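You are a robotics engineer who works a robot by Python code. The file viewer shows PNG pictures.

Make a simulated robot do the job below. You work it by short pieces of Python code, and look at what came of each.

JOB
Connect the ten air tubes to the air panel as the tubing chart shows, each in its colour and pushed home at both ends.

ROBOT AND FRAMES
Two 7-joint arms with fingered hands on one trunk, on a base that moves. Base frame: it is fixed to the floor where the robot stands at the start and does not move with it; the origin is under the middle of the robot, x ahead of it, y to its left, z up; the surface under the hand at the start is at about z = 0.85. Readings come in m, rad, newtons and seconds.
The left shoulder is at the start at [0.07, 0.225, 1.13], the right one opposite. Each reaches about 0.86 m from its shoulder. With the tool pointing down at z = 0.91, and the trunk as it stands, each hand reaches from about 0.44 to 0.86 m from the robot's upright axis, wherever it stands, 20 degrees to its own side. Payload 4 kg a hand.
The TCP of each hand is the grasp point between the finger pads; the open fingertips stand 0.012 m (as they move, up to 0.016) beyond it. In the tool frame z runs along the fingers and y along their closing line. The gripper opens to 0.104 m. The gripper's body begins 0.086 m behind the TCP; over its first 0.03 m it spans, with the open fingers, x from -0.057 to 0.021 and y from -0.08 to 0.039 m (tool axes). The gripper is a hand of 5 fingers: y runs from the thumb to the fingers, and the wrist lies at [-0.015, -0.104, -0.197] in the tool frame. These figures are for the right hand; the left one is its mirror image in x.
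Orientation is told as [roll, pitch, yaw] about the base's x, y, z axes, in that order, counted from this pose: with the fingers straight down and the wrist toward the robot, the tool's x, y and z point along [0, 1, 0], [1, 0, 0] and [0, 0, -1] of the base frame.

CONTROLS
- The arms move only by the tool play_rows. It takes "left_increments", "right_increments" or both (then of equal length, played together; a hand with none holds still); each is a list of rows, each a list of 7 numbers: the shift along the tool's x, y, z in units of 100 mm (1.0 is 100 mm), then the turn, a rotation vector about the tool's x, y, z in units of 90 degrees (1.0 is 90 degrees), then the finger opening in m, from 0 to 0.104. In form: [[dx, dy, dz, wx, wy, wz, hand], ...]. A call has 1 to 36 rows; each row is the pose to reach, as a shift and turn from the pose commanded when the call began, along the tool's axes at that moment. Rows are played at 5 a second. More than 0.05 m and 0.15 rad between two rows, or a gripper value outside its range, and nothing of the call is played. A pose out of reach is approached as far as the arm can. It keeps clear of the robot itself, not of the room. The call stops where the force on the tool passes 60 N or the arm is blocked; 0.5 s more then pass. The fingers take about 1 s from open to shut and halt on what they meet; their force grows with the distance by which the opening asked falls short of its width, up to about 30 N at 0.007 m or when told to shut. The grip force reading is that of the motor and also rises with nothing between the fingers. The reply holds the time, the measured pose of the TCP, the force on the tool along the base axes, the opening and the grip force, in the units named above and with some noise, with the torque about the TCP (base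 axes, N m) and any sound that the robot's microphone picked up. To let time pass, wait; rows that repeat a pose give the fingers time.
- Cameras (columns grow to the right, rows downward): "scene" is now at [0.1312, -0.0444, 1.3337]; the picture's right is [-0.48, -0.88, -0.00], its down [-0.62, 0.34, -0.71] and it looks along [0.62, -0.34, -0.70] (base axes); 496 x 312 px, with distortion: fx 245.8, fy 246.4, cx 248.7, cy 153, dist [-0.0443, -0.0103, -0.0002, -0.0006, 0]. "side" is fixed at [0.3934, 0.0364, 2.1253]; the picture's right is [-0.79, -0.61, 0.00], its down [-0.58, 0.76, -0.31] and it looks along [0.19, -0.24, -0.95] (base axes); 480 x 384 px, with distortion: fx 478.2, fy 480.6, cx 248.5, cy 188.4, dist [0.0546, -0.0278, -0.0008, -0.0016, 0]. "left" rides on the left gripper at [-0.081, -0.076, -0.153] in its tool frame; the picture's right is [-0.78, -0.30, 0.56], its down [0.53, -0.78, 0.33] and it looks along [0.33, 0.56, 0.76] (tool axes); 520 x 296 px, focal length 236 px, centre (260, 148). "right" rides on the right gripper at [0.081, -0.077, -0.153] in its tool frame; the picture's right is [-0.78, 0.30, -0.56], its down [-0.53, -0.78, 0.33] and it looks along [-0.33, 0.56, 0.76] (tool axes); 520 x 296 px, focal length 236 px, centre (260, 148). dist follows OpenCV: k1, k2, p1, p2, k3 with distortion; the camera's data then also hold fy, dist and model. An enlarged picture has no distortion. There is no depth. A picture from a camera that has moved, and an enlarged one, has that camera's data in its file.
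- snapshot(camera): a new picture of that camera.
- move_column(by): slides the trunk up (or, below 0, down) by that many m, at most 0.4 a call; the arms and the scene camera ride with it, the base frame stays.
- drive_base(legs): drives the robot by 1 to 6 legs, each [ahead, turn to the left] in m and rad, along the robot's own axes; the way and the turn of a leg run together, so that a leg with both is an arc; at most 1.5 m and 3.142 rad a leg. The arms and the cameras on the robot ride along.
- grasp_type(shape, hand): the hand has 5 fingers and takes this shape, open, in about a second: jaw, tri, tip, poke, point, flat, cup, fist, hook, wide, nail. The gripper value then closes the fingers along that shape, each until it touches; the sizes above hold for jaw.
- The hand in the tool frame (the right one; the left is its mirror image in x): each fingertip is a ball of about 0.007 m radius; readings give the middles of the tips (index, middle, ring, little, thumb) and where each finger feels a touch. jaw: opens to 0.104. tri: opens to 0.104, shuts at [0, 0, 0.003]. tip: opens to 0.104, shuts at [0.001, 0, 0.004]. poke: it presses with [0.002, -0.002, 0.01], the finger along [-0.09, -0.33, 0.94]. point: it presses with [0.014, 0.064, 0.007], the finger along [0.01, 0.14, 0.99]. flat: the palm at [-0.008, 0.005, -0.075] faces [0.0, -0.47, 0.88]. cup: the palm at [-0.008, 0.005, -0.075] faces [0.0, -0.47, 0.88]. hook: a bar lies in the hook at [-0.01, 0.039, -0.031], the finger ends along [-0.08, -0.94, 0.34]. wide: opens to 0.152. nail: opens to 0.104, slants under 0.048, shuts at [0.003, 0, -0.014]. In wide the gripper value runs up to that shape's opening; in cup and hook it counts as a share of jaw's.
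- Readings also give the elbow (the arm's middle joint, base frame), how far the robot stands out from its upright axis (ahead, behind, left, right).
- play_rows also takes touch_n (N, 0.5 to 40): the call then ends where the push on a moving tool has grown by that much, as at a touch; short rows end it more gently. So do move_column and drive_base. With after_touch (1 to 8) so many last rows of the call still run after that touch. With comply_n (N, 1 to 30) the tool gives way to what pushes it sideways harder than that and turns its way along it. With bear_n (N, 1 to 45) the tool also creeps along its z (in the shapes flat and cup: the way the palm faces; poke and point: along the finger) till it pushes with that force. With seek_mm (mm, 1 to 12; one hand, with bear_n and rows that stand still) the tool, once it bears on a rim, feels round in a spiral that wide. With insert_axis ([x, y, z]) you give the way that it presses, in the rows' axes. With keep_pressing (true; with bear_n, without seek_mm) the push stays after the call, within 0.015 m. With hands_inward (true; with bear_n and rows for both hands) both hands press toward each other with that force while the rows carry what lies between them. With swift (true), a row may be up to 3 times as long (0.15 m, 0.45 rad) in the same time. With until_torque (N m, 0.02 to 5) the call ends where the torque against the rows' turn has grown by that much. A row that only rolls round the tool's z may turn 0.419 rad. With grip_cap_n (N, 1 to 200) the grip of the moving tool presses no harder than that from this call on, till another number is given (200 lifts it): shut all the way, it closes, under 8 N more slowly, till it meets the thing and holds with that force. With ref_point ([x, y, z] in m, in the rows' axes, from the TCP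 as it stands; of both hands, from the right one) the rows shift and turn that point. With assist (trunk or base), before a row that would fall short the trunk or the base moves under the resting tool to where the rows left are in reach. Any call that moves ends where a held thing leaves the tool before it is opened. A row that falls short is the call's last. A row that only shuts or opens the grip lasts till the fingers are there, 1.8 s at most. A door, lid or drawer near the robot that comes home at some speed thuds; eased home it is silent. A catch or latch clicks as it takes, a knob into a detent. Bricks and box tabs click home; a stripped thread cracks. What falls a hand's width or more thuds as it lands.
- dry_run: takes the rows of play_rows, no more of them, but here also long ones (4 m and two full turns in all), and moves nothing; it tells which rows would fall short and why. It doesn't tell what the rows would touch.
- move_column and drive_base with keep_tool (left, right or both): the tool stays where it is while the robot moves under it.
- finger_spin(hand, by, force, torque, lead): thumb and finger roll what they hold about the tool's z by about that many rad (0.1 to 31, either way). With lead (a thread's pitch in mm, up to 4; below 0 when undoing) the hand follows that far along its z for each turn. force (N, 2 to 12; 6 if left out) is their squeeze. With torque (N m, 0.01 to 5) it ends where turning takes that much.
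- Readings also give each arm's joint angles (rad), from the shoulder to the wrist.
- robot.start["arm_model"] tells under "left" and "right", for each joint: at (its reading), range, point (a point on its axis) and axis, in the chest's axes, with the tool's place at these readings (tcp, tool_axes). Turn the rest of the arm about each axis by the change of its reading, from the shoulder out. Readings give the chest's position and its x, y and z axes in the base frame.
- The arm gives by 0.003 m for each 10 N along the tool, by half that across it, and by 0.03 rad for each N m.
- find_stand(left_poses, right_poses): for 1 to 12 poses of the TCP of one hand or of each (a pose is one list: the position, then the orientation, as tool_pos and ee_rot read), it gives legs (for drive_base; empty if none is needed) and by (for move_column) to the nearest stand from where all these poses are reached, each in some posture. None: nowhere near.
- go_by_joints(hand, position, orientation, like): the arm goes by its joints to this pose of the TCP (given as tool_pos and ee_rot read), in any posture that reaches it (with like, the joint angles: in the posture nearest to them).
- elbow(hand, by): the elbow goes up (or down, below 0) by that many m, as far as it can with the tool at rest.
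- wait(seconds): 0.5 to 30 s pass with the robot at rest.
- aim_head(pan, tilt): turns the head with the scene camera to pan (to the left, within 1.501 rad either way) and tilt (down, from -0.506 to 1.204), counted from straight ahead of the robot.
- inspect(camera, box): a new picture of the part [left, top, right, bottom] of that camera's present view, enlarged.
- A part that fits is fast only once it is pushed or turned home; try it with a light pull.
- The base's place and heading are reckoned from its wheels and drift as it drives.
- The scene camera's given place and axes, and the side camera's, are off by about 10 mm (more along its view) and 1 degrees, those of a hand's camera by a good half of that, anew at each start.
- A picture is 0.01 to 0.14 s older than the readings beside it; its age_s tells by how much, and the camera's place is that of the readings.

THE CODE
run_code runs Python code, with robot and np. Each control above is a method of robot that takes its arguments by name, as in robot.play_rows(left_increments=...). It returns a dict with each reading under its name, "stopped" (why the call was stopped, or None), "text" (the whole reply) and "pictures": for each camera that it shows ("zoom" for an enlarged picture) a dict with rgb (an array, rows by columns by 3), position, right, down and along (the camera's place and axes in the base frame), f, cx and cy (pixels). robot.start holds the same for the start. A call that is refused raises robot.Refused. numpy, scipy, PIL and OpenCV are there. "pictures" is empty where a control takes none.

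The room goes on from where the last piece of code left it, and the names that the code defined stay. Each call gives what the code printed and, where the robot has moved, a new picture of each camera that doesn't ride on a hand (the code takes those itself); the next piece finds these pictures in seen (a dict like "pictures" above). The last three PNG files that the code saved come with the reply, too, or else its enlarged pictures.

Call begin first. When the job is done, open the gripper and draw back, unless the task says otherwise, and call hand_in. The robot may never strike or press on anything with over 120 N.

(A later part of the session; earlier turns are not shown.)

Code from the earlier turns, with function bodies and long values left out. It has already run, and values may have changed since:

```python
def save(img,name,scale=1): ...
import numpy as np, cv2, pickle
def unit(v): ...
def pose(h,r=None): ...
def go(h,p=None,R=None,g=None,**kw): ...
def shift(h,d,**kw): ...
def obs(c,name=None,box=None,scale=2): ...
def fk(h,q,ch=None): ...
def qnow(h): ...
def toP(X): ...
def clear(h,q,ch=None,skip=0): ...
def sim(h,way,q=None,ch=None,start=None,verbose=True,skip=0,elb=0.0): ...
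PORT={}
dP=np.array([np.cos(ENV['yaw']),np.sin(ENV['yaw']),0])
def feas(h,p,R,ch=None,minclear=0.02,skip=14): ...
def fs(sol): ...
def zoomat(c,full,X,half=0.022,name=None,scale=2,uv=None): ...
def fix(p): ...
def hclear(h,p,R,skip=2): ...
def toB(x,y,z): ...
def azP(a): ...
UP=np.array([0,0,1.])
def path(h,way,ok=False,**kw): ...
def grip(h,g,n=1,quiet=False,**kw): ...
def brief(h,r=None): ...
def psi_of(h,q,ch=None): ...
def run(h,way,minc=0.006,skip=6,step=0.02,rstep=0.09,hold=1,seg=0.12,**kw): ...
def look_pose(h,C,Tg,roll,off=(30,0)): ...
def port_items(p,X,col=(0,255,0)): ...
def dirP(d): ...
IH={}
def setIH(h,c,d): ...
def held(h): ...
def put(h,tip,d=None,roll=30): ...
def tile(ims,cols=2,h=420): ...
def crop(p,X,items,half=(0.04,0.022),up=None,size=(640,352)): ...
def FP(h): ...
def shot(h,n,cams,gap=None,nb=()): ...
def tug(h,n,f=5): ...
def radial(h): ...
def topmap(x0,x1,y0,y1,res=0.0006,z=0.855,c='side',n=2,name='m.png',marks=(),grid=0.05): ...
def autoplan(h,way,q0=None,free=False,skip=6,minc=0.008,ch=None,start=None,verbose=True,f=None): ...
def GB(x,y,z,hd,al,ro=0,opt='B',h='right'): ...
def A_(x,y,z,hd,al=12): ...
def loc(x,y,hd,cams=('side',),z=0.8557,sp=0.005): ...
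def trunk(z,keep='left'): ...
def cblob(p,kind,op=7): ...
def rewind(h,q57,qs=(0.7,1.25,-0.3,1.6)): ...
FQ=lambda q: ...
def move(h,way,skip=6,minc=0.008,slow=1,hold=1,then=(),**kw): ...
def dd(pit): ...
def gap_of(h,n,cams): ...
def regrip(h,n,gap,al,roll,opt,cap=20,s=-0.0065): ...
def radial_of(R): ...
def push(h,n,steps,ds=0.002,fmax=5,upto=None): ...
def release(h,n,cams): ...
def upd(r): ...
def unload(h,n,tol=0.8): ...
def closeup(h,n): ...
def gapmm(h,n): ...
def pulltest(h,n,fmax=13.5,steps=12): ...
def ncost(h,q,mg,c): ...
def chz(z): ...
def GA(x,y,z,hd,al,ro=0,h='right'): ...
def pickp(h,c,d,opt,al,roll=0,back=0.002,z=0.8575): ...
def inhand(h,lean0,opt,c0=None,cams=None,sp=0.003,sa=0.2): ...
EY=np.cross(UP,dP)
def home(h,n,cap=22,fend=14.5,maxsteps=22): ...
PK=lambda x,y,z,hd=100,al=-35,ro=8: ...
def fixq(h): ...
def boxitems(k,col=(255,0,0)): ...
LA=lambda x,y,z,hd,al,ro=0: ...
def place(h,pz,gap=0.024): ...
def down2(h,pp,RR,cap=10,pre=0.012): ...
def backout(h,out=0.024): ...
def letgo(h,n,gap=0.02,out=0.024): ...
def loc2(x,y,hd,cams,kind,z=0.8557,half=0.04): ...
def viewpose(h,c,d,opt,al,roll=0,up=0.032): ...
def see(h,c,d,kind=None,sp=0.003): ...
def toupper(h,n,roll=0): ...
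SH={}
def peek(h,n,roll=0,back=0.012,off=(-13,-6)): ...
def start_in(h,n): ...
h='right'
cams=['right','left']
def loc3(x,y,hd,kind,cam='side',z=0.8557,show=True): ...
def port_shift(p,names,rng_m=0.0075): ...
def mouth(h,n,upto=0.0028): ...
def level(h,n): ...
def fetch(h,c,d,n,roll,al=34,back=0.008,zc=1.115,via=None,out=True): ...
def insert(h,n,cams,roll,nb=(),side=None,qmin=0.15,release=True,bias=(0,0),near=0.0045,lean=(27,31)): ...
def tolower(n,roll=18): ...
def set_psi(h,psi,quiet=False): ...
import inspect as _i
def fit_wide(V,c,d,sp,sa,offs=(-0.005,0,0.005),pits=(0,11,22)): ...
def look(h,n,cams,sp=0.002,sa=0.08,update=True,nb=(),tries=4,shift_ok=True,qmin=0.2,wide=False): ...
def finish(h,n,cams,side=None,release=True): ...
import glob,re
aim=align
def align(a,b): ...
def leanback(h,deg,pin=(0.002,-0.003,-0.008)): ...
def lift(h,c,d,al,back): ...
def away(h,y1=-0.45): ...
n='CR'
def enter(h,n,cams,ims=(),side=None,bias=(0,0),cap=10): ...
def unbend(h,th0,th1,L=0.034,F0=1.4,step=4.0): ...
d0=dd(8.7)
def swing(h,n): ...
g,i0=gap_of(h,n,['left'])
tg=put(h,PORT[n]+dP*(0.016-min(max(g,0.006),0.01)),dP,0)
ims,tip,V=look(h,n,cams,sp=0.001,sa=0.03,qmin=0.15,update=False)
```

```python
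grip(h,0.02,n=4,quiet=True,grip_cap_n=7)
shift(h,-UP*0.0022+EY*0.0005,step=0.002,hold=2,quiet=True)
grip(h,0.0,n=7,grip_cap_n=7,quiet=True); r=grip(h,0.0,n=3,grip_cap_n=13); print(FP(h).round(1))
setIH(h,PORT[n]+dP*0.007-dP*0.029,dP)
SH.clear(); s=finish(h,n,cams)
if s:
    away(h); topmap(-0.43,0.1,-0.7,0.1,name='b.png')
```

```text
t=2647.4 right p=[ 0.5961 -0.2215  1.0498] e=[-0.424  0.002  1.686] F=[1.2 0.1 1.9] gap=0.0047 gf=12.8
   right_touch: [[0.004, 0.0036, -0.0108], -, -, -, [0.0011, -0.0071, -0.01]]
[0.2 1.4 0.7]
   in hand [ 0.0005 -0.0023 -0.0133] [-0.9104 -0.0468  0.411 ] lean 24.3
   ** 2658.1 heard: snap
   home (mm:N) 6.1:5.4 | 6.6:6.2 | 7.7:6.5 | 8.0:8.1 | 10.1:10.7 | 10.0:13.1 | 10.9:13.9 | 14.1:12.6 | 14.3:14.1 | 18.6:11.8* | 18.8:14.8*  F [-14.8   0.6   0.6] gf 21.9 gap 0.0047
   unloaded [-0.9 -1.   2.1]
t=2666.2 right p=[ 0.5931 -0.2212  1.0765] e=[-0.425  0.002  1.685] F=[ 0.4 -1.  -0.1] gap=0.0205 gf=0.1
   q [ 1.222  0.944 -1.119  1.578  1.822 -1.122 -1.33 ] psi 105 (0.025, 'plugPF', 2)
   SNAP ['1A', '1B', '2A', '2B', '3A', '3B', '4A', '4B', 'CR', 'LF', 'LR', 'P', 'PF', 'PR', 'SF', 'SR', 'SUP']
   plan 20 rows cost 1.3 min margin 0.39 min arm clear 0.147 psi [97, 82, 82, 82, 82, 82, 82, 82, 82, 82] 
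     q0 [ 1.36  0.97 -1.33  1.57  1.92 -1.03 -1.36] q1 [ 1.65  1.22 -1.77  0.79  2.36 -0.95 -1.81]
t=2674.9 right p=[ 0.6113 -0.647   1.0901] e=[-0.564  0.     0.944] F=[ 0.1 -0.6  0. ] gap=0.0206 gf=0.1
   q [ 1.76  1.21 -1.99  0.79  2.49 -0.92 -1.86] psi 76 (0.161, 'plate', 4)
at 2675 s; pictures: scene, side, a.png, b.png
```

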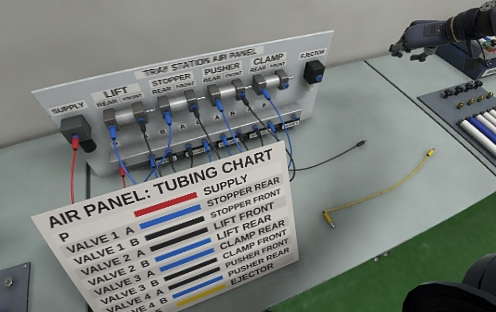

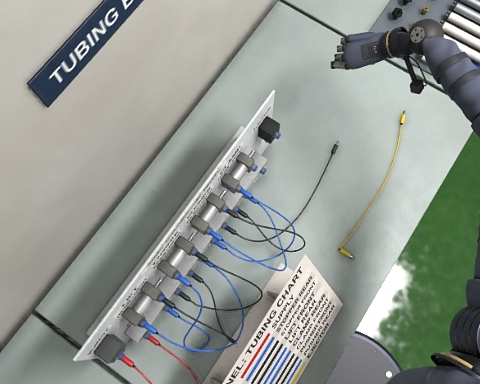

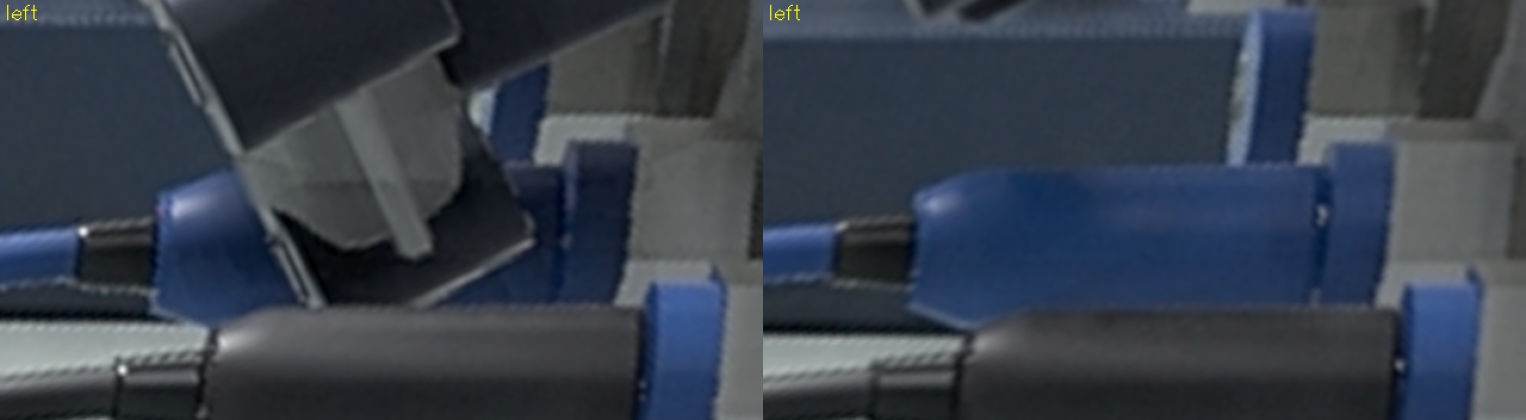

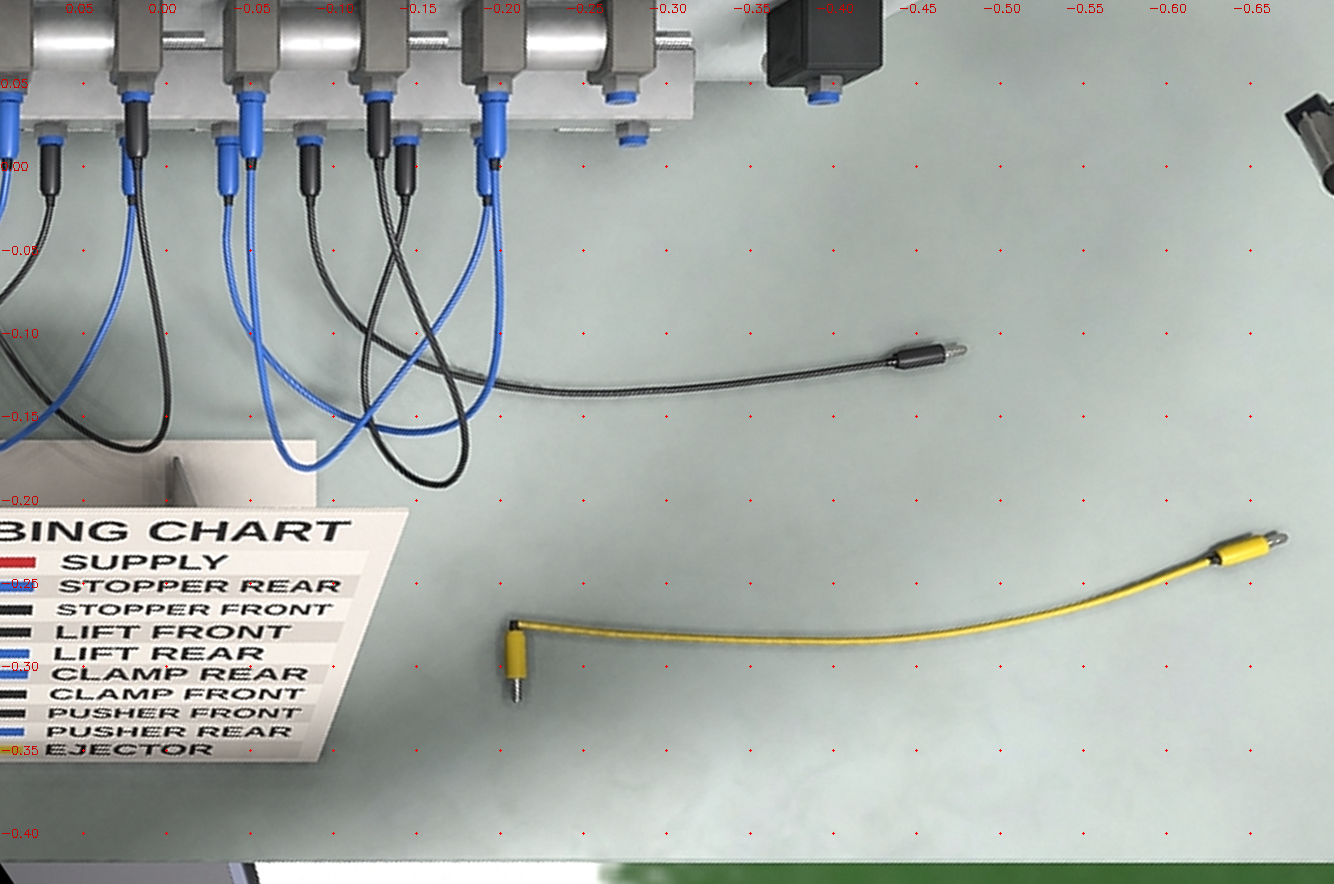

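```python
n='CF'
lp=look_pose('left',toB(-0.075,0.50,1.235),PORT['CF']-dP*0.01,-5)[:2]; print(hclear('left',*lp,2))
T=autoplan('left',[lp],skip=2,f=FQ)
if T is not None: move('left',[lp],skip=2)
c=toB(-0.113,-0.451,0.8557); d=azP(-83)
vp=viewpose(h,c,d,'A',35); pp,RR=pickp(h,c,d,'A',35,0,0.010); grip(h,0.024,n=1,quiet=True)
W=[GA(-0.11,-0.43,0.905,-72,37,0),GA(-0.095,-0.39,0.98,-40,39,0),GA(-0.075,-0.32,1.04,-12,38,0),GA(-0.064,-0.245,1.068,0,33,0),put(h,PORT[n]-dP*0.014,dP,0)]
move(h,[(pp+UP*0.12,RR),vp],skip=2,minc=0.001,then=[(pp+UP*0.012,RR),(pp,RR)]+W)
c2,d2,ims2=see(h,c,d,None); print(toP(c2),dirP(d2))
v=fix(zoomat('left',fix(obs('left')),PORT[n],0.03))
save(tile(ims2+[crop(v,PORT[n]-dP*0.015,port_items(v,PORT[n]))]),'a.png')
```

```text
(0.037, 'chart', 12)
   plan 4 rows cost 0.7 min margin 0.30 min arm clear 0.160 psi [98, 105, 105, 105] 
     q0 [-0.21  1.36  0.19  1.8   2.41 -1.39  1.78] q1 [ 0.14  1.33 -0.02  1.98  2.32 -1.32  2.08]
   plan 4 rows cost 0.7 min margin 0.30 min arm clear 0.160 psi [98, 105, 105, 105] 
     q0 [-0.21  1.36  0.19  1.8   2.41 -1.39  1.78] q1 [ 0.14  1.33 -0.02  1.98  2.32 -1.32  2.08]
t=2676.0 left p=[0.4129 0.2396 1.1754] e=[ 2.465  1.45  -2.158] F=[0.2 1.1 0.3] gap=0.0199 gf=0.0
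   q [ 0.15  1.41 -0.08  1.98  2.38 -1.26  2.02] psi 100 (0.039, 'chart', 12)
   plan 31 rows cost 5.6 min margin 0.51 min arm clear 0.139 psi [82, 90, 90, 90, 90, 90, 90, 90, 97, 97, 97] 
     q0 [ 1.66  1.22 -1.78  0.79  2.36 -0.96 -1.82] q1 [ 1.24  1.09 -1.24  1.54  1.98 -1.08 -1.54]
t=2709.2 right p=[ 0.5047 -0.5399  0.8799] e=[-0.61   0.001  0.184] F=[ 0.2 -0.5  0. ] gap=0.024 gf=0.1
   q [ 1.03  1.41 -1.6   1.76  0.29 -0.72  0.74] psi 71 (0.034, 'table', 2)
   plug at [-0.111  -0.4473  0.8557] heading -81.9 score 0.56
[[-0.1125 -0.4474  0.8557]] [-81.9   0. ]
at 2709 s; pictures: scene, side, a.png
```

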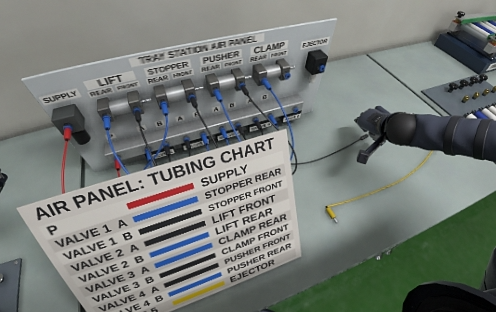

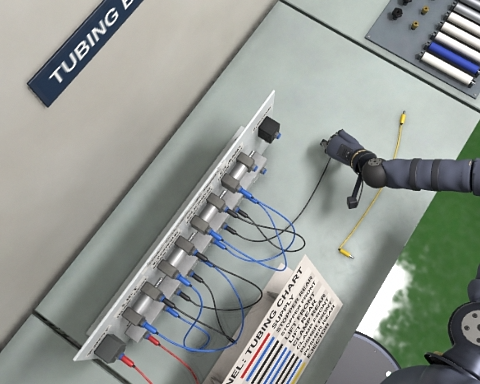

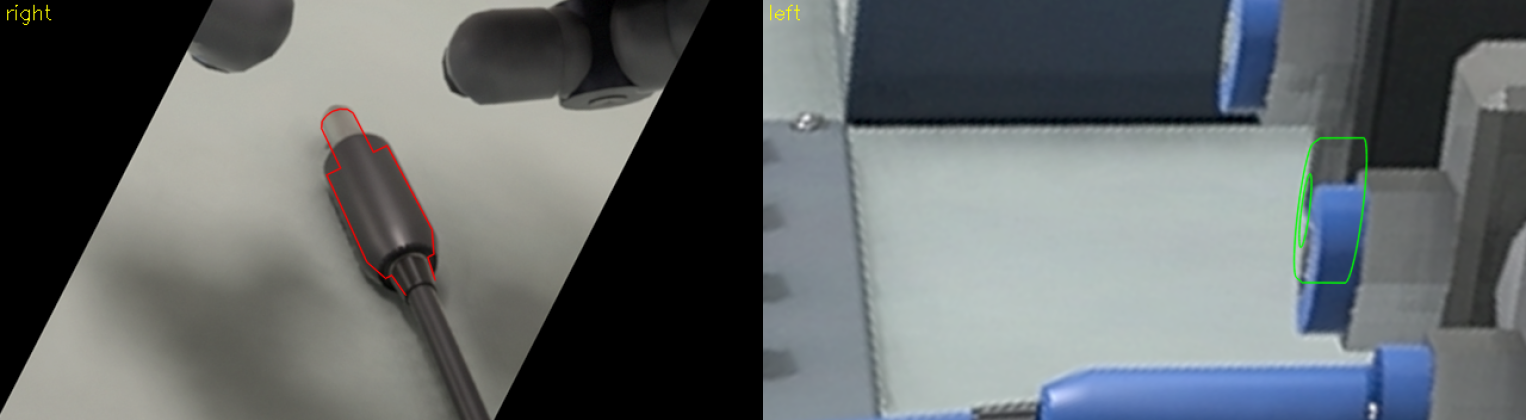

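```python
i1=lift(h,c2,d2,35,0.0095); IH[h]=(np.array([-0.005,-0.003,-0.007]),unit([-0.855,-0.06,0.51]))
save(tile(i1),'a.png'); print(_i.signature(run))
W=W[:-1]+[put(h,PORT[n]-dP*0.014,dP,0)]
T=autoplan(h,W+[put(h,PORT[n]+dP*0.016,dP,0)],skip=2,minc=0.002,f=FQ)
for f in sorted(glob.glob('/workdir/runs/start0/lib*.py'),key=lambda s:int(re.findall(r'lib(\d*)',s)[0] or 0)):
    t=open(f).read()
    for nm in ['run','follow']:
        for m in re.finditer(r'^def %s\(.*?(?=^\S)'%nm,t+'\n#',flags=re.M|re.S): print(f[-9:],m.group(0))
```

```text
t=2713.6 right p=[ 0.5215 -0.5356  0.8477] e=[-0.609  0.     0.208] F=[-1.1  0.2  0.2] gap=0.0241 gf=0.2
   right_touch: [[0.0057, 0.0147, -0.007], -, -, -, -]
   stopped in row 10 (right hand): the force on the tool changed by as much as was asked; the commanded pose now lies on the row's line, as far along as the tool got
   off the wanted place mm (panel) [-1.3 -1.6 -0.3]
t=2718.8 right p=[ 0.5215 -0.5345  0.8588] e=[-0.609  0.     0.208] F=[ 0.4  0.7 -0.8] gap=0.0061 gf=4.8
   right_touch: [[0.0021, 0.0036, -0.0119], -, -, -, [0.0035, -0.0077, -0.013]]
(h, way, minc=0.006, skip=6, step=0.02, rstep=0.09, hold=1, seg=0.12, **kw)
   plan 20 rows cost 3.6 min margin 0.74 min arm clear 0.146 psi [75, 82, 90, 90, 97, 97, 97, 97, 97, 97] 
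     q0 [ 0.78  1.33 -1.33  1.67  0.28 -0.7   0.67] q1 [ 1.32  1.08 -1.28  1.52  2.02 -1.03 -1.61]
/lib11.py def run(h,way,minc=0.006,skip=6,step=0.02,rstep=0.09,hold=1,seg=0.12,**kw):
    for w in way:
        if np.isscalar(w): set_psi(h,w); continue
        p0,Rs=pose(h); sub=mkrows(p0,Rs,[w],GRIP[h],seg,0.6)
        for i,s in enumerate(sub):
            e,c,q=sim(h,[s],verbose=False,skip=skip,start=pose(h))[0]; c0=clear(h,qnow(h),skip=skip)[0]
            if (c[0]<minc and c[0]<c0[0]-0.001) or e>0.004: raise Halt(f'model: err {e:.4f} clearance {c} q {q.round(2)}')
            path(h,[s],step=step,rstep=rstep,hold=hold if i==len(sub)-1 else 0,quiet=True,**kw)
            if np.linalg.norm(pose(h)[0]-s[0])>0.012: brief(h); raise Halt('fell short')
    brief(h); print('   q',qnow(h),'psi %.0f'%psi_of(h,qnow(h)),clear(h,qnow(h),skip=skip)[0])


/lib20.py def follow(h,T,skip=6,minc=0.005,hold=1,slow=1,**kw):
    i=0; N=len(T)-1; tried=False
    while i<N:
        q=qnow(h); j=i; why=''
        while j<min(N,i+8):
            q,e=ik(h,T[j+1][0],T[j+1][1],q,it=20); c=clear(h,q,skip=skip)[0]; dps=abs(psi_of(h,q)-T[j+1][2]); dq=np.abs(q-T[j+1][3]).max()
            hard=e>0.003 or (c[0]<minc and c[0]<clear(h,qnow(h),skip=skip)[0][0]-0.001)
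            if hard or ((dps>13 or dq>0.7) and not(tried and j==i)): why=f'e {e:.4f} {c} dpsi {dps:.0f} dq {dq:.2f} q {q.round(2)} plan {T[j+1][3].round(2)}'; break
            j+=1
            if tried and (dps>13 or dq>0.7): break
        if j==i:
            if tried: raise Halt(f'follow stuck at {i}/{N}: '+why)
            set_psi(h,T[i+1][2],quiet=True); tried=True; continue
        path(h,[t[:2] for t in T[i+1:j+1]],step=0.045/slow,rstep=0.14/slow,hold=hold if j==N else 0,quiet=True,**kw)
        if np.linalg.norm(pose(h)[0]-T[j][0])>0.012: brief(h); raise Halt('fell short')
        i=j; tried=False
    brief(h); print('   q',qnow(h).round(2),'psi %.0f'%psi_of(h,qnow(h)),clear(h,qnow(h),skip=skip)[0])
at 2719 s; pictures: scene, side, a.png
```

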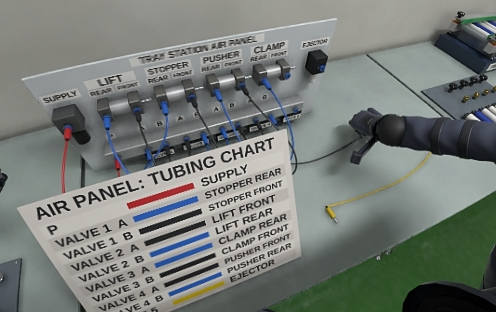

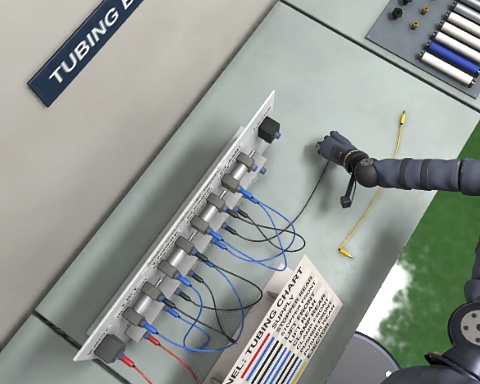

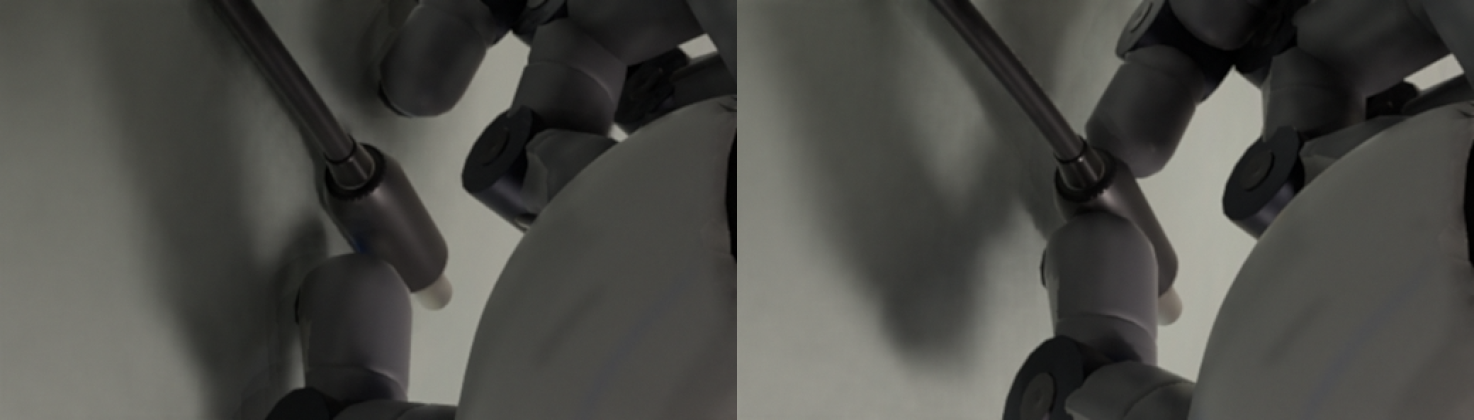

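```python
set_psi(h,95)
S=sim(h,W,verbose=False,skip=2,start=pose(h))
for e,c_,q in S: print(round(e,4),c_,q.round(2),round(psi_of(h,q)))
assert all(e<0.003 and c_[0]>0.008 for e,c_,q in S)
path(h,W,step=0.026,rstep=0.1,hold=2)
SH.clear(); ims,tip,V=look(h,n,cams,wide=True,qmin=0.1)
save(tile(ims),'a.png'); print(qnow(h).round(2))
```

```text
psi 96 [ 0.145  1.161 -0.473  1.67   0.332 -0.789  0.281]
0.0 (0.031, 'table', 2) [ 0.15  1.28 -0.49  1.74  0.45 -0.68  0.16] 90
0.0002 (0.065, 'table', 2) [ 0.38  1.49 -0.67  1.76  1.43 -0.4  -0.92] 82
0.0001 (0.052, 'uports', 14) [ 0.57  1.33 -0.56  1.67  1.9  -0.87 -1.62] 100
0.0 (0.052, 'uports', 12) [ 0.81  1.14 -0.61  1.66  1.82 -1.17 -1.54] 112
0.0 (0.029, 'plugCR', 2) [ 0.88  1.04 -0.67  1.64  1.76 -1.23 -1.49] 115
t=2725.7 right p=[ 0.5709 -0.2885  1.0533] e=[-0.544  0.003  1.701] F=[-0.3 -1.  -0.7] gap=0.0061 gf=4.0
   right_touch: [[0.0031, 0.003, -0.0119], -, -, -, [0.0038, -0.0079, -0.0129]]
    right shift [ 0.  -2.5] q 0.23  left shift [-1.7 -4.7] q 0.55 
   tip-port mm [-18.5  -0.7   0. ] yaw,pitch [ 0.6 -0.1] score [0.601, 0.597]
   in hand [-0.003  -0.0022 -0.0082] [-0.8532 -0.0514  0.519 ] lean 31.3
[ 0.85  1.03 -0.63  1.66  1.75 -1.24 -1.49]
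at 2726 s; pictures: scene, side, a.png
```

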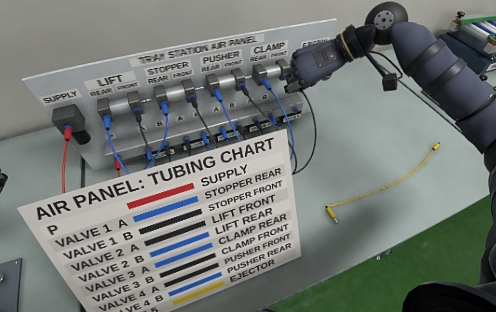

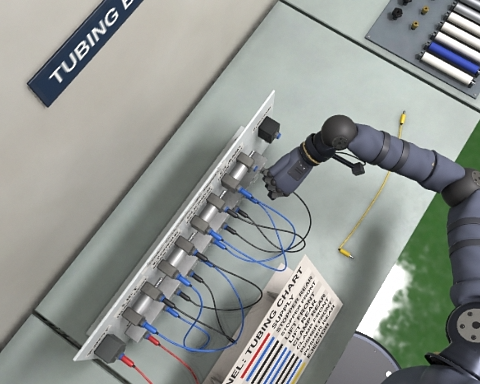

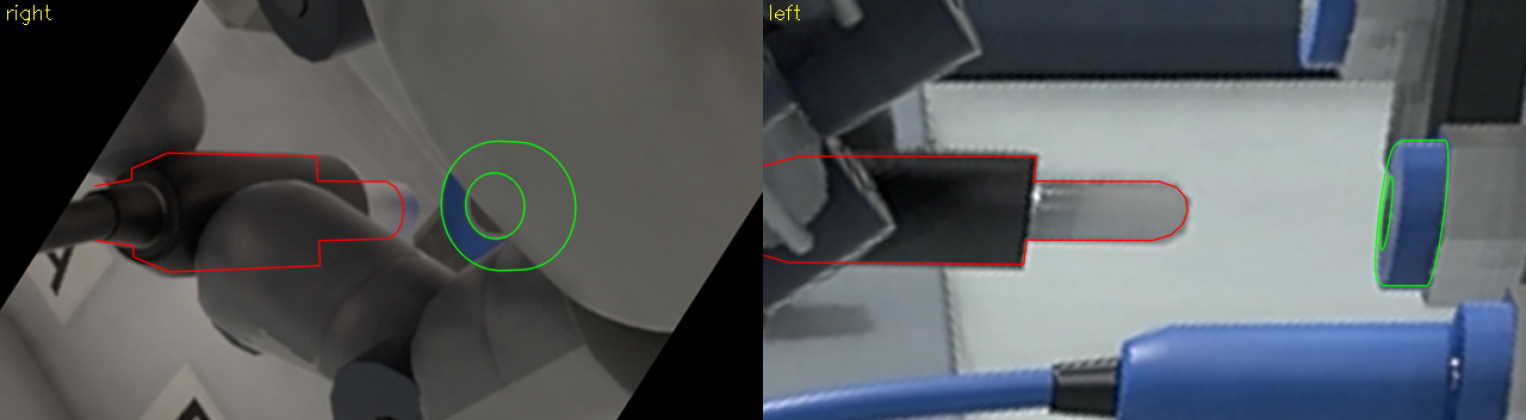

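```python
ims=aim(h,n,cams,0,qmin=0.1)
s=enter(h,n,cams,ims); brief(h)
```

```text
right shift [ 0.6 -2.8] q 0.25  left shift [-1.7 -5.1] q 0.51 
   tip-port mm [-4.3 -0.3  0.1] yaw,pitch [-0.1 -0.6] score [0.628, 0.628]
   in hand [-0.0028 -0.0037 -0.0088] [-0.848  -0.0559  0.5271] lean 31.8
   mouth 0.5:0.2 | 1.2:-0.2 | 3.4:0.0
   level by mm [-0.  -0.1 -0.3]
   push (mm:N) 2.8:1.2 | 4.2:2.6 | 7.7:3.9 | 8.8:3.0  F [-3.  -0.3  0.1] gf 9.2 gap 0.0061
t=2734.7 right p=[ 0.5984 -0.2846  1.0545] e=[-0.538  0.     1.691] F=[-3.2 -0.7  1.1] gap=0.0061 gf=9.2
   right_touch: [[0.0017, 0.0024, -0.0104], -, -, -, [0.0018, -0.0086, -0.0097]]
at 2735 s; pictures: scene, side, a.png
```

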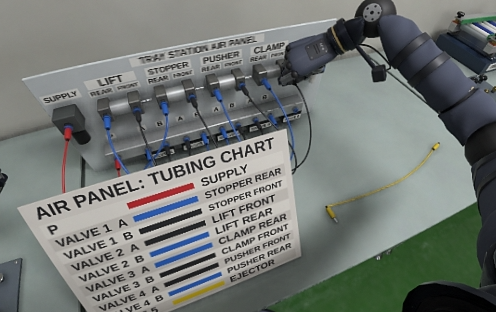

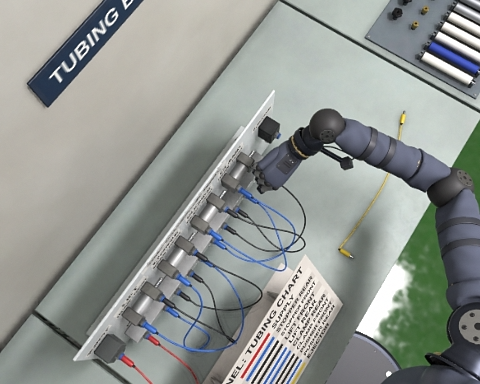

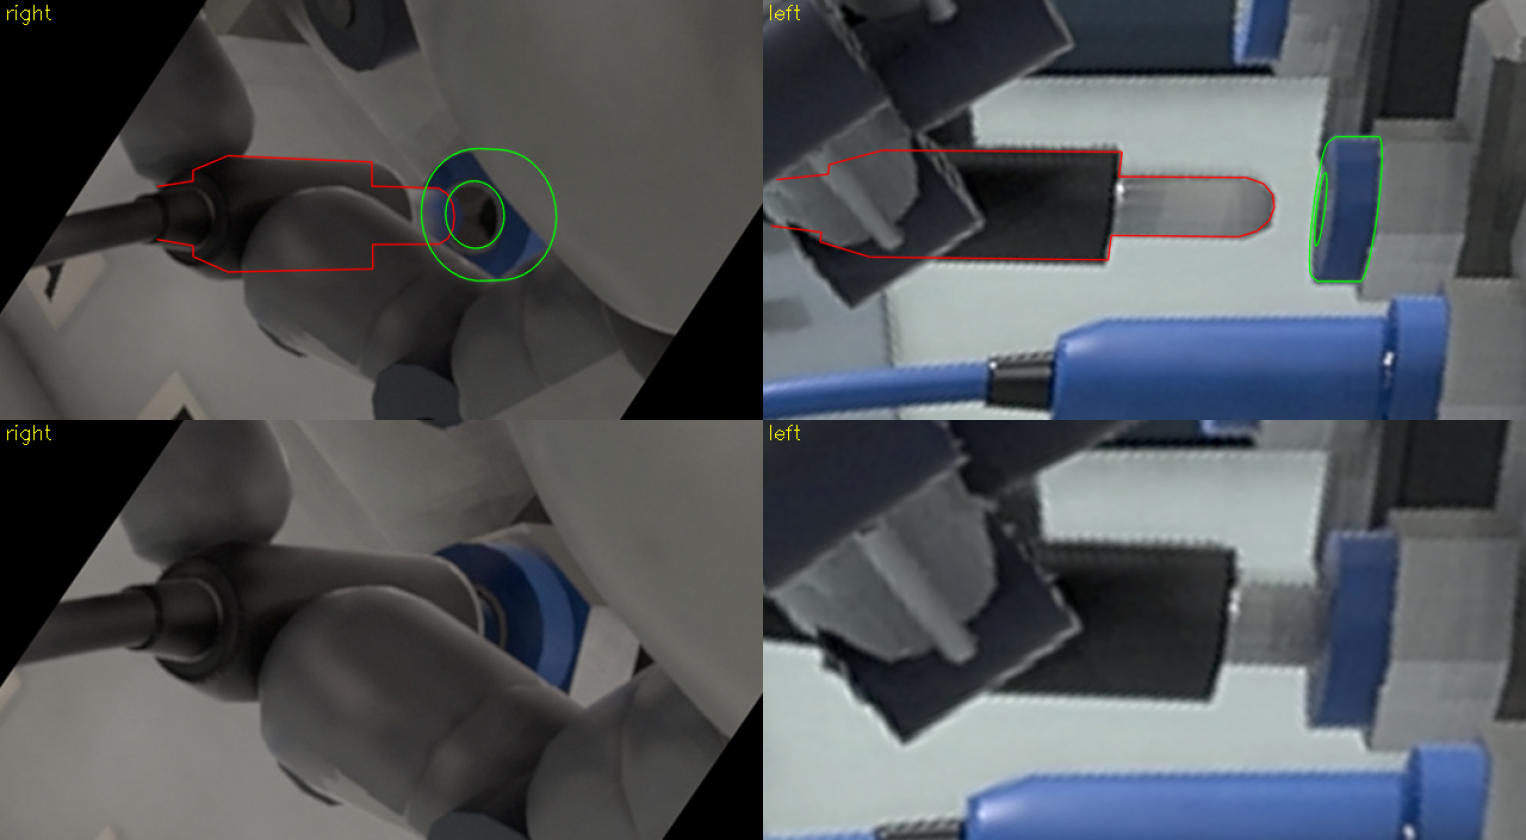

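```python
s=finish(h,n,cams)
if s:
    away(h); topmap(-0.43,0.1,-0.7,0.1,name='b.png')
```

```text
** 2742.2 heard: snap
   home (mm:N) 9.3:5.5 | 10.5:6.9 | 12.0:8.6 | 12.3:9.9 | 14.5:8.9 | 17.4:11.0 | 19.1:9.6* | 19.3:11.5* | 19.5:13.9* | 20.0:16.6*  F [-16.6  -0.4  -0.5] gf 21.4 gap 0.0056
   unloaded [-0.8 -0.3  2. ]
t=2751.4 right p=[ 0.5941 -0.2849  1.0799] e=[-0.538 -0.003  1.691] F=[ 0.9  0.1 -0.7] gap=0.0203 gf=0.0
   q [ 0.969  0.967 -0.661  1.566  1.737 -1.304 -1.468] psi 119 (0.03, 'plugCR', 2)
   SNAP ['1A', '1B', '2A', '2B', '3A', '3B', '4A', '4B', 'CF', 'CR', 'LF', 'LR', 'P', 'PF', 'PR', 'SF', 'SR', 'SUP']
   plan 18 rows cost 2.3 min margin 0.61 min arm clear 0.162 psi [112, 105, 97, 90, 90, 90, 90, 90, 90, 90, 90, 90, 90, 90, 90, 90, 90, 90] 
     q0 [ 1.07  1.03 -0.83  1.56  1.82 -1.22 -1.49] q1 [ 1.64  1.22 -1.63  0.79  2.21 -1.03 -1.74]
t=2758.9 right p=[ 0.6099 -0.6451  1.0914] e=[-0.552  0.004  0.948] F=[-0.3 -0.4  1. ] gap=0.0203 gf=0.1
   q [ 1.58  1.21 -1.52  0.77  2.17 -1.05 -1.74] psi 93 (0.161, 'plate', 4)
at 2759 s; pictures: scene, side, a.png, b.png
```

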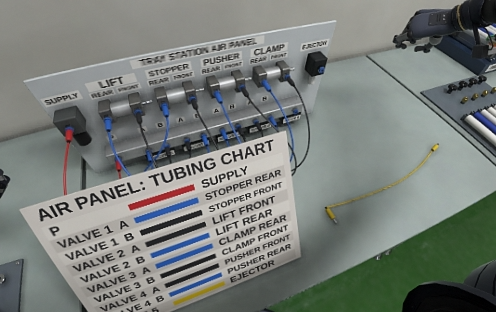

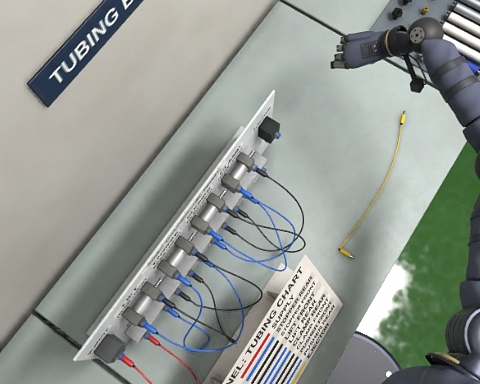

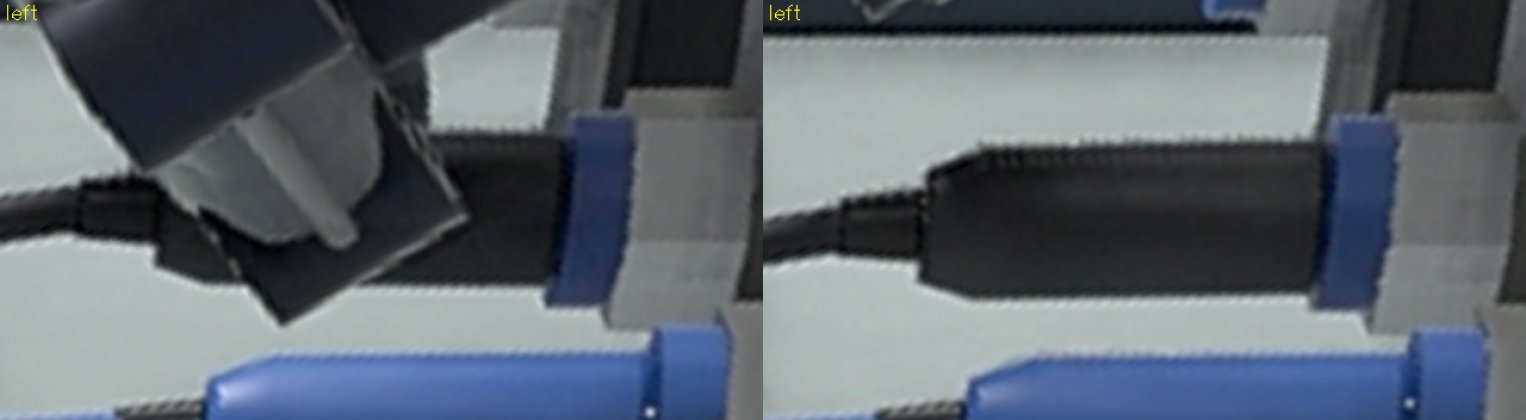

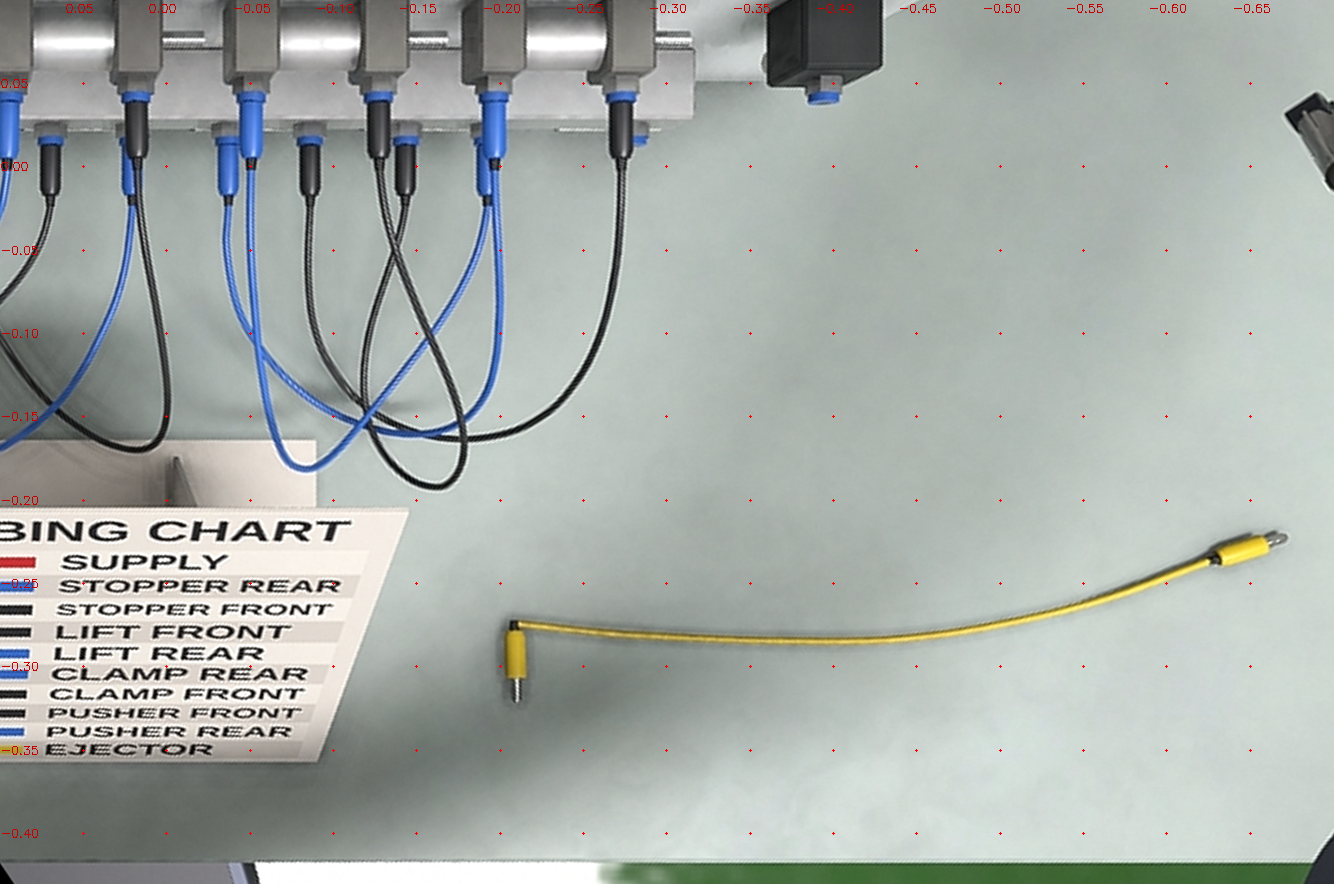

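```python
n='5'
lp=look_pose('left',toB(-0.07,0.58,1.11),PORT['5']-dP*0.01,-5)[:2]
move('left',[lp],skip=2)
c=toB(-0.229,-0.643,0.8557); d=azP(-73)
vp=viewpose(h,c,d,'A',22); pp,RR=pickp(h,c,d,'A',22,0,0.006); grip(h,0.024,n=1,quiet=True)
U1=[GA(-0.235,-0.625,0.93,-74,30,0),GA(-0.245,-0.59,1.03,-72,42,3),GA(-0.255,-0.53,1.15,-65,50,5)]
move(h,[(pp+UP*0.12,RR),vp],skip=2,minc=0.001,then=[(pp+UP*0.012,RR),(pp,RR)]+U1)
c2,d2,ims2=see(h,c,d,'yellow'); print(toP(c2),dirP(d2))
v=fix(zoomat('left',fix(obs('left')),PORT[n],0.03))
save(tile(ims2+[crop(v,PORT[n]-dP*0.015,port_items(v,PORT[n]))]),'a.png')
```

```text
plan 6 rows cost 1.1 min margin 0.48 min arm clear 0.136 psi [105, 105, 105, 97, 97, 97] 
     q0 [ 0.21  1.37 -0.05  1.98  2.36 -1.32  2.11] q1 [-0.12  1.29  0.02  1.7   2.33 -1.42  1.66]
t=2761.1 left p=[0.4094 0.3173 1.0536] e=[ 2.603  1.426 -2.054] F=[0.4 0.1 0. ] gap=0.0199 gf=0.0
   q [-0.1   1.29  0.01  1.69  2.34 -1.44  1.66] psi 98 (0.066, 'stand2', 22)
   plan 28 rows cost 5.7 min margin 0.30 min arm clear 0.152 psi [93, 97, 105, 105, 105, 97, 97, 97, 97, 97, 105, 112, 120, 120] 
     q0 [ 1.59  1.21 -1.52  0.77  2.16 -1.06 -1.74] q1 [-0.83  0.98  1.29  2.02  1.22 -0.97 -0.91]
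t=2805.7 right p=[ 0.4017 -0.7399  0.8766] e=[-0.381 -0.004  0.367] F=[ 0.5 -0.3  0.3] gap=0.0239 gf=0.0
   q [ 1.19  1.59 -1.89  1.09  2.82 -0.46 -1.81] psi 54 (0.034, 'table', 2)
   blob [-0.2285 -0.6406  0.8557]
   plug at [-0.2296 -0.6383  0.8557] heading -72.6 score 0.53
[[-0.2311 -0.6387  0.8557]] [-72.6   0. ]
at 2806 s; pictures: scene, side, a.png
```

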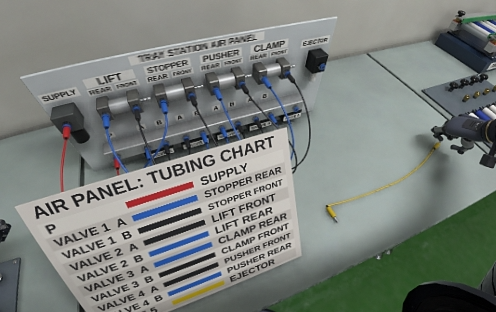

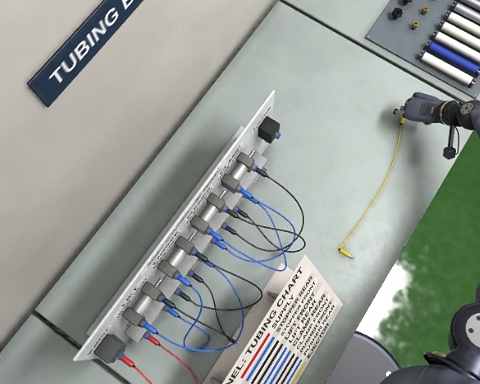

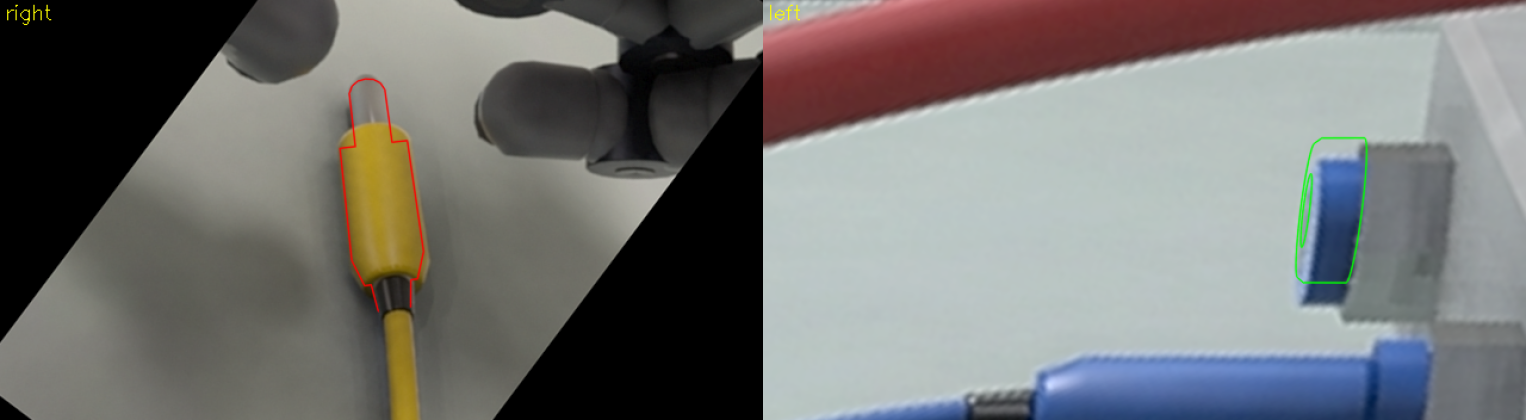

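```python
r=robot.wait(seconds=0.5); print({k:v for k,v in r.items() if 'elbow' in k or 'chest' in k})
print([(ps,q.round(2)) for ps,q,mg,c_ in feas(h,*pose(h)) if q[5]<0 and 40<ps<130])
```

```text
/lib11.py def psi_of(h,q,ch=None):
    p,R,P,A=fk(h,q,ch); n=unit(P[5]-P[1]); up=unit(UP-n*n[2]); return float(np.degrees(ang(n,up,P[3]-P[1]))*mir(h))

{'left_elbow': [0.0791, 0.5435, 1.1555], 'right_elbow': [0.0797, -0.5535, 1.2345], 'chest position': [0.0011, -0.0, 1.2451], 'chest axes': [[1.0, 0.0, -0.0002], [0.0, 1.0, 0.0002], [0.0002, -0.0002, 1.0]]}
[(np.int64(60), array([-0.89,  1.51,  0.29,  1.08,  2.64, -0.48, -1.71])), (np.int64(75), array([-0.61,  1.38,  0.24,  1.08,  2.24, -0.57, -1.5 ])), (np.int64(90), array([-0.47,  1.26,  0.32,  1.08,  1.92, -0.69, -1.39])), (np.int64(105), array([-0.34,  1.14,  0.43,  1.08,  1.67, -0.83, -1.34])), (np.int64(120), array([-0.21,  1.02,  0.54,  1.08,  1.45, -0.97, -1.34]))]
at 2806 s; pictures: scene, side
```

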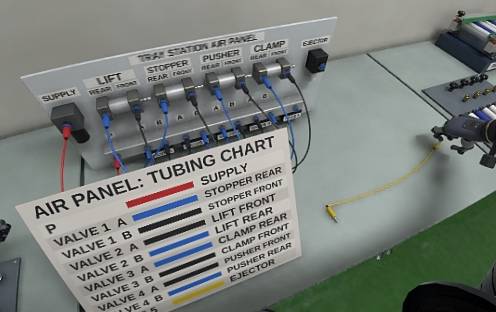

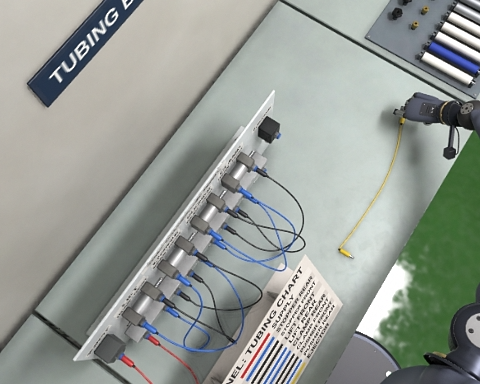

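```python
p,R=pose(h); go(h,p+UP*0.14,R,step=0.02,hold=1,quiet=True); print(qnow(h).round(2))
p,R=pose(h); sol=[(ps,q) for ps,q,mg,c_ in feas(h,p,R) if q[5]<0 and ps==105]; print(sol)
r=robot.wait(seconds=0.5); pos=r['right_tool_pos'] if 'right_tool_pos' in r else None
print([k for k in r.keys()])
```

```text
[ 1.21  1.77 -1.45  1.26  2.14 -0.73 -1.24]
[(np.int64(105), array([-0.7471,  1.2856,  0.9436,  1.2586,  1.6652, -1.0107, -1.1181])), (np.int64(105), array([ 2.3944,  1.8559, -2.198 ,  1.2586,  1.6652, -1.0107, -1.1181]))]
['stopped', 'text', 'time', 'left_tool_pos', 'left_ee_rot', 'left_ft_force', 'left_mean force', 'left_ft_torque', 'left_finger_gap', 'left_grasp_force', 'left_shape', 'left_fingertips', 'left_joint angles', 'left_elbow', 'right_tool_pos', 'right_ee_rot', 'right_ft_force', 'right_mean force', 'right_ft_torque', 'right_finger_gap', 'right_grasp_force', 'right_shape', 'right_fingertips', 'right_joint angles', 'right_elbow', 'trunk travel left (down, up)', 'robot x, y, heading', 'stands out', 'chest position', 'chest axes', 'head pan, tilt', 'pictures']
at 2809 s; pictures: scene, side
```

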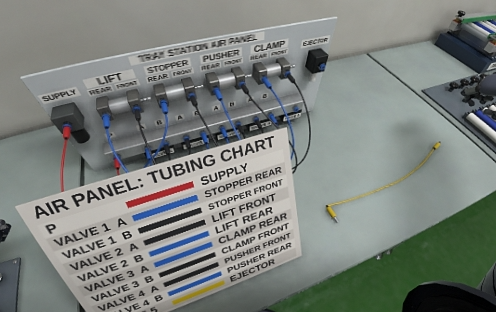

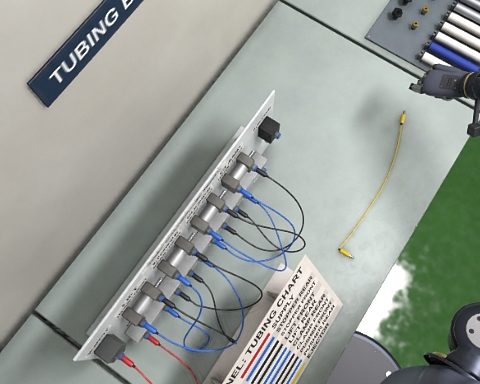

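```python
q0=qnow(h); q1=sol[0][1]
for t in np.linspace(0,1,6):
    q=q0+(q1-q0)*t; print(round(t,1),toP(fk(h,q)[0])[0].round(3),clear(h,q,skip=2)[0])
assert all(clear(h,q0+(q1-q0)*t,skip=2)[0][0]>0.06 for t in np.linspace(0,1,21))
r=upd(robot.go_by_joints(hand=h,position=list(map(float,r['right_tool_pos'])),orientation=list(map(float,r['right_ee_rot'])),like=[float(x) for x in q1])); print(r['stopped'],qnow(h).round(2),psi_of(h,qnow(h)))
```

```text
0.0 [-0.246 -0.645  1.018] (0.175, 'table', 2)
0.2 [-0.183 -0.614  1.043] (0.199, 'table', 2)
0.4 [-0.143 -0.582  1.041] (0.197, 'table', 2)
0.6 [-0.138 -0.571  1.026] (0.183, 'table', 2)
0.8 [-0.172 -0.594  1.012] (0.171, 'table', 2)
1.0 [-0.246 -0.646  1.018] (0.175, 'table', 2)
None [ 1.05  1.78 -1.33  1.25  2.21 -0.71 -1.28] 73.89270707425857
at 2813 s; pictures: scene, side
```

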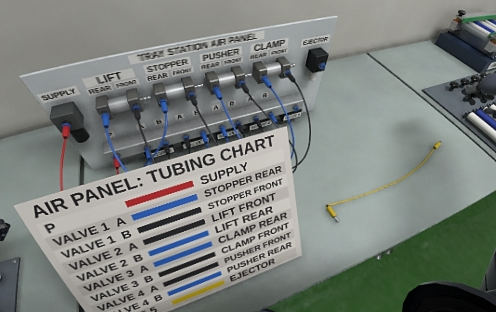

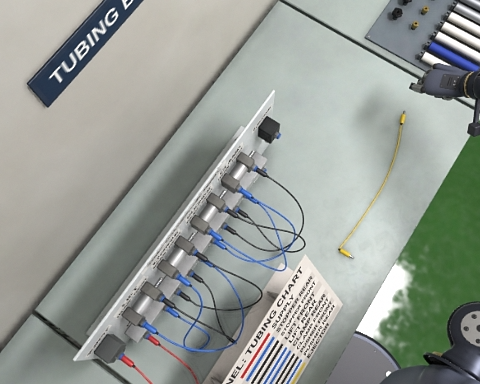

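```python
print(r['text'][:400])
print(fs(feas(h,pp,RR,ch=chz(1.36))))
trunk(1.36,'both'); print(qnow(h).round(2),psi_of(h,qnow(h)))
p,R=pose(h); go(h,p-UP*0.08,R,step=0.02,hold=1,quiet=True); print(qnow(h).round(2),psi_of(h,qnow(h)))
```

```text
time: 2813.2
left_tool_pos: [0.4092, 0.317, 1.0528]
left_ee_rot: [2.6, 1.424, -2.058]
left_ft_force: [-0.1, -0.2, -0.1]
left_ft_torque: [0.01, -0.01, -0.01]
left_finger_gap: 0.0199
left_grasp_force: 0.2
left_shape: nail
left_fingertips: [[-0.003, 0.0169, -0.0136], [0.0082, -0.0044, -0.0473], [0.0243, -0.0069, -0.0554], [0.0357, -0.0086, -0.0623], [-0.0021, -0.0173, -0.0147]]
left_joint angles: [-0
N[-150, 150]#15P[-105, 150]#14
   trunk 1.3594 None (0.066, 'stand2', 22) (0.195, 'table', 9)
[ 1.05  1.63 -1.66  1.13  2.67 -0.48 -1.68] 57.942062595508645
[ 0.07  1.43 -0.74  0.96  2.78 -0.47 -1.88] 58.2990350167663
at 2819 s; pictures: scene, side
```

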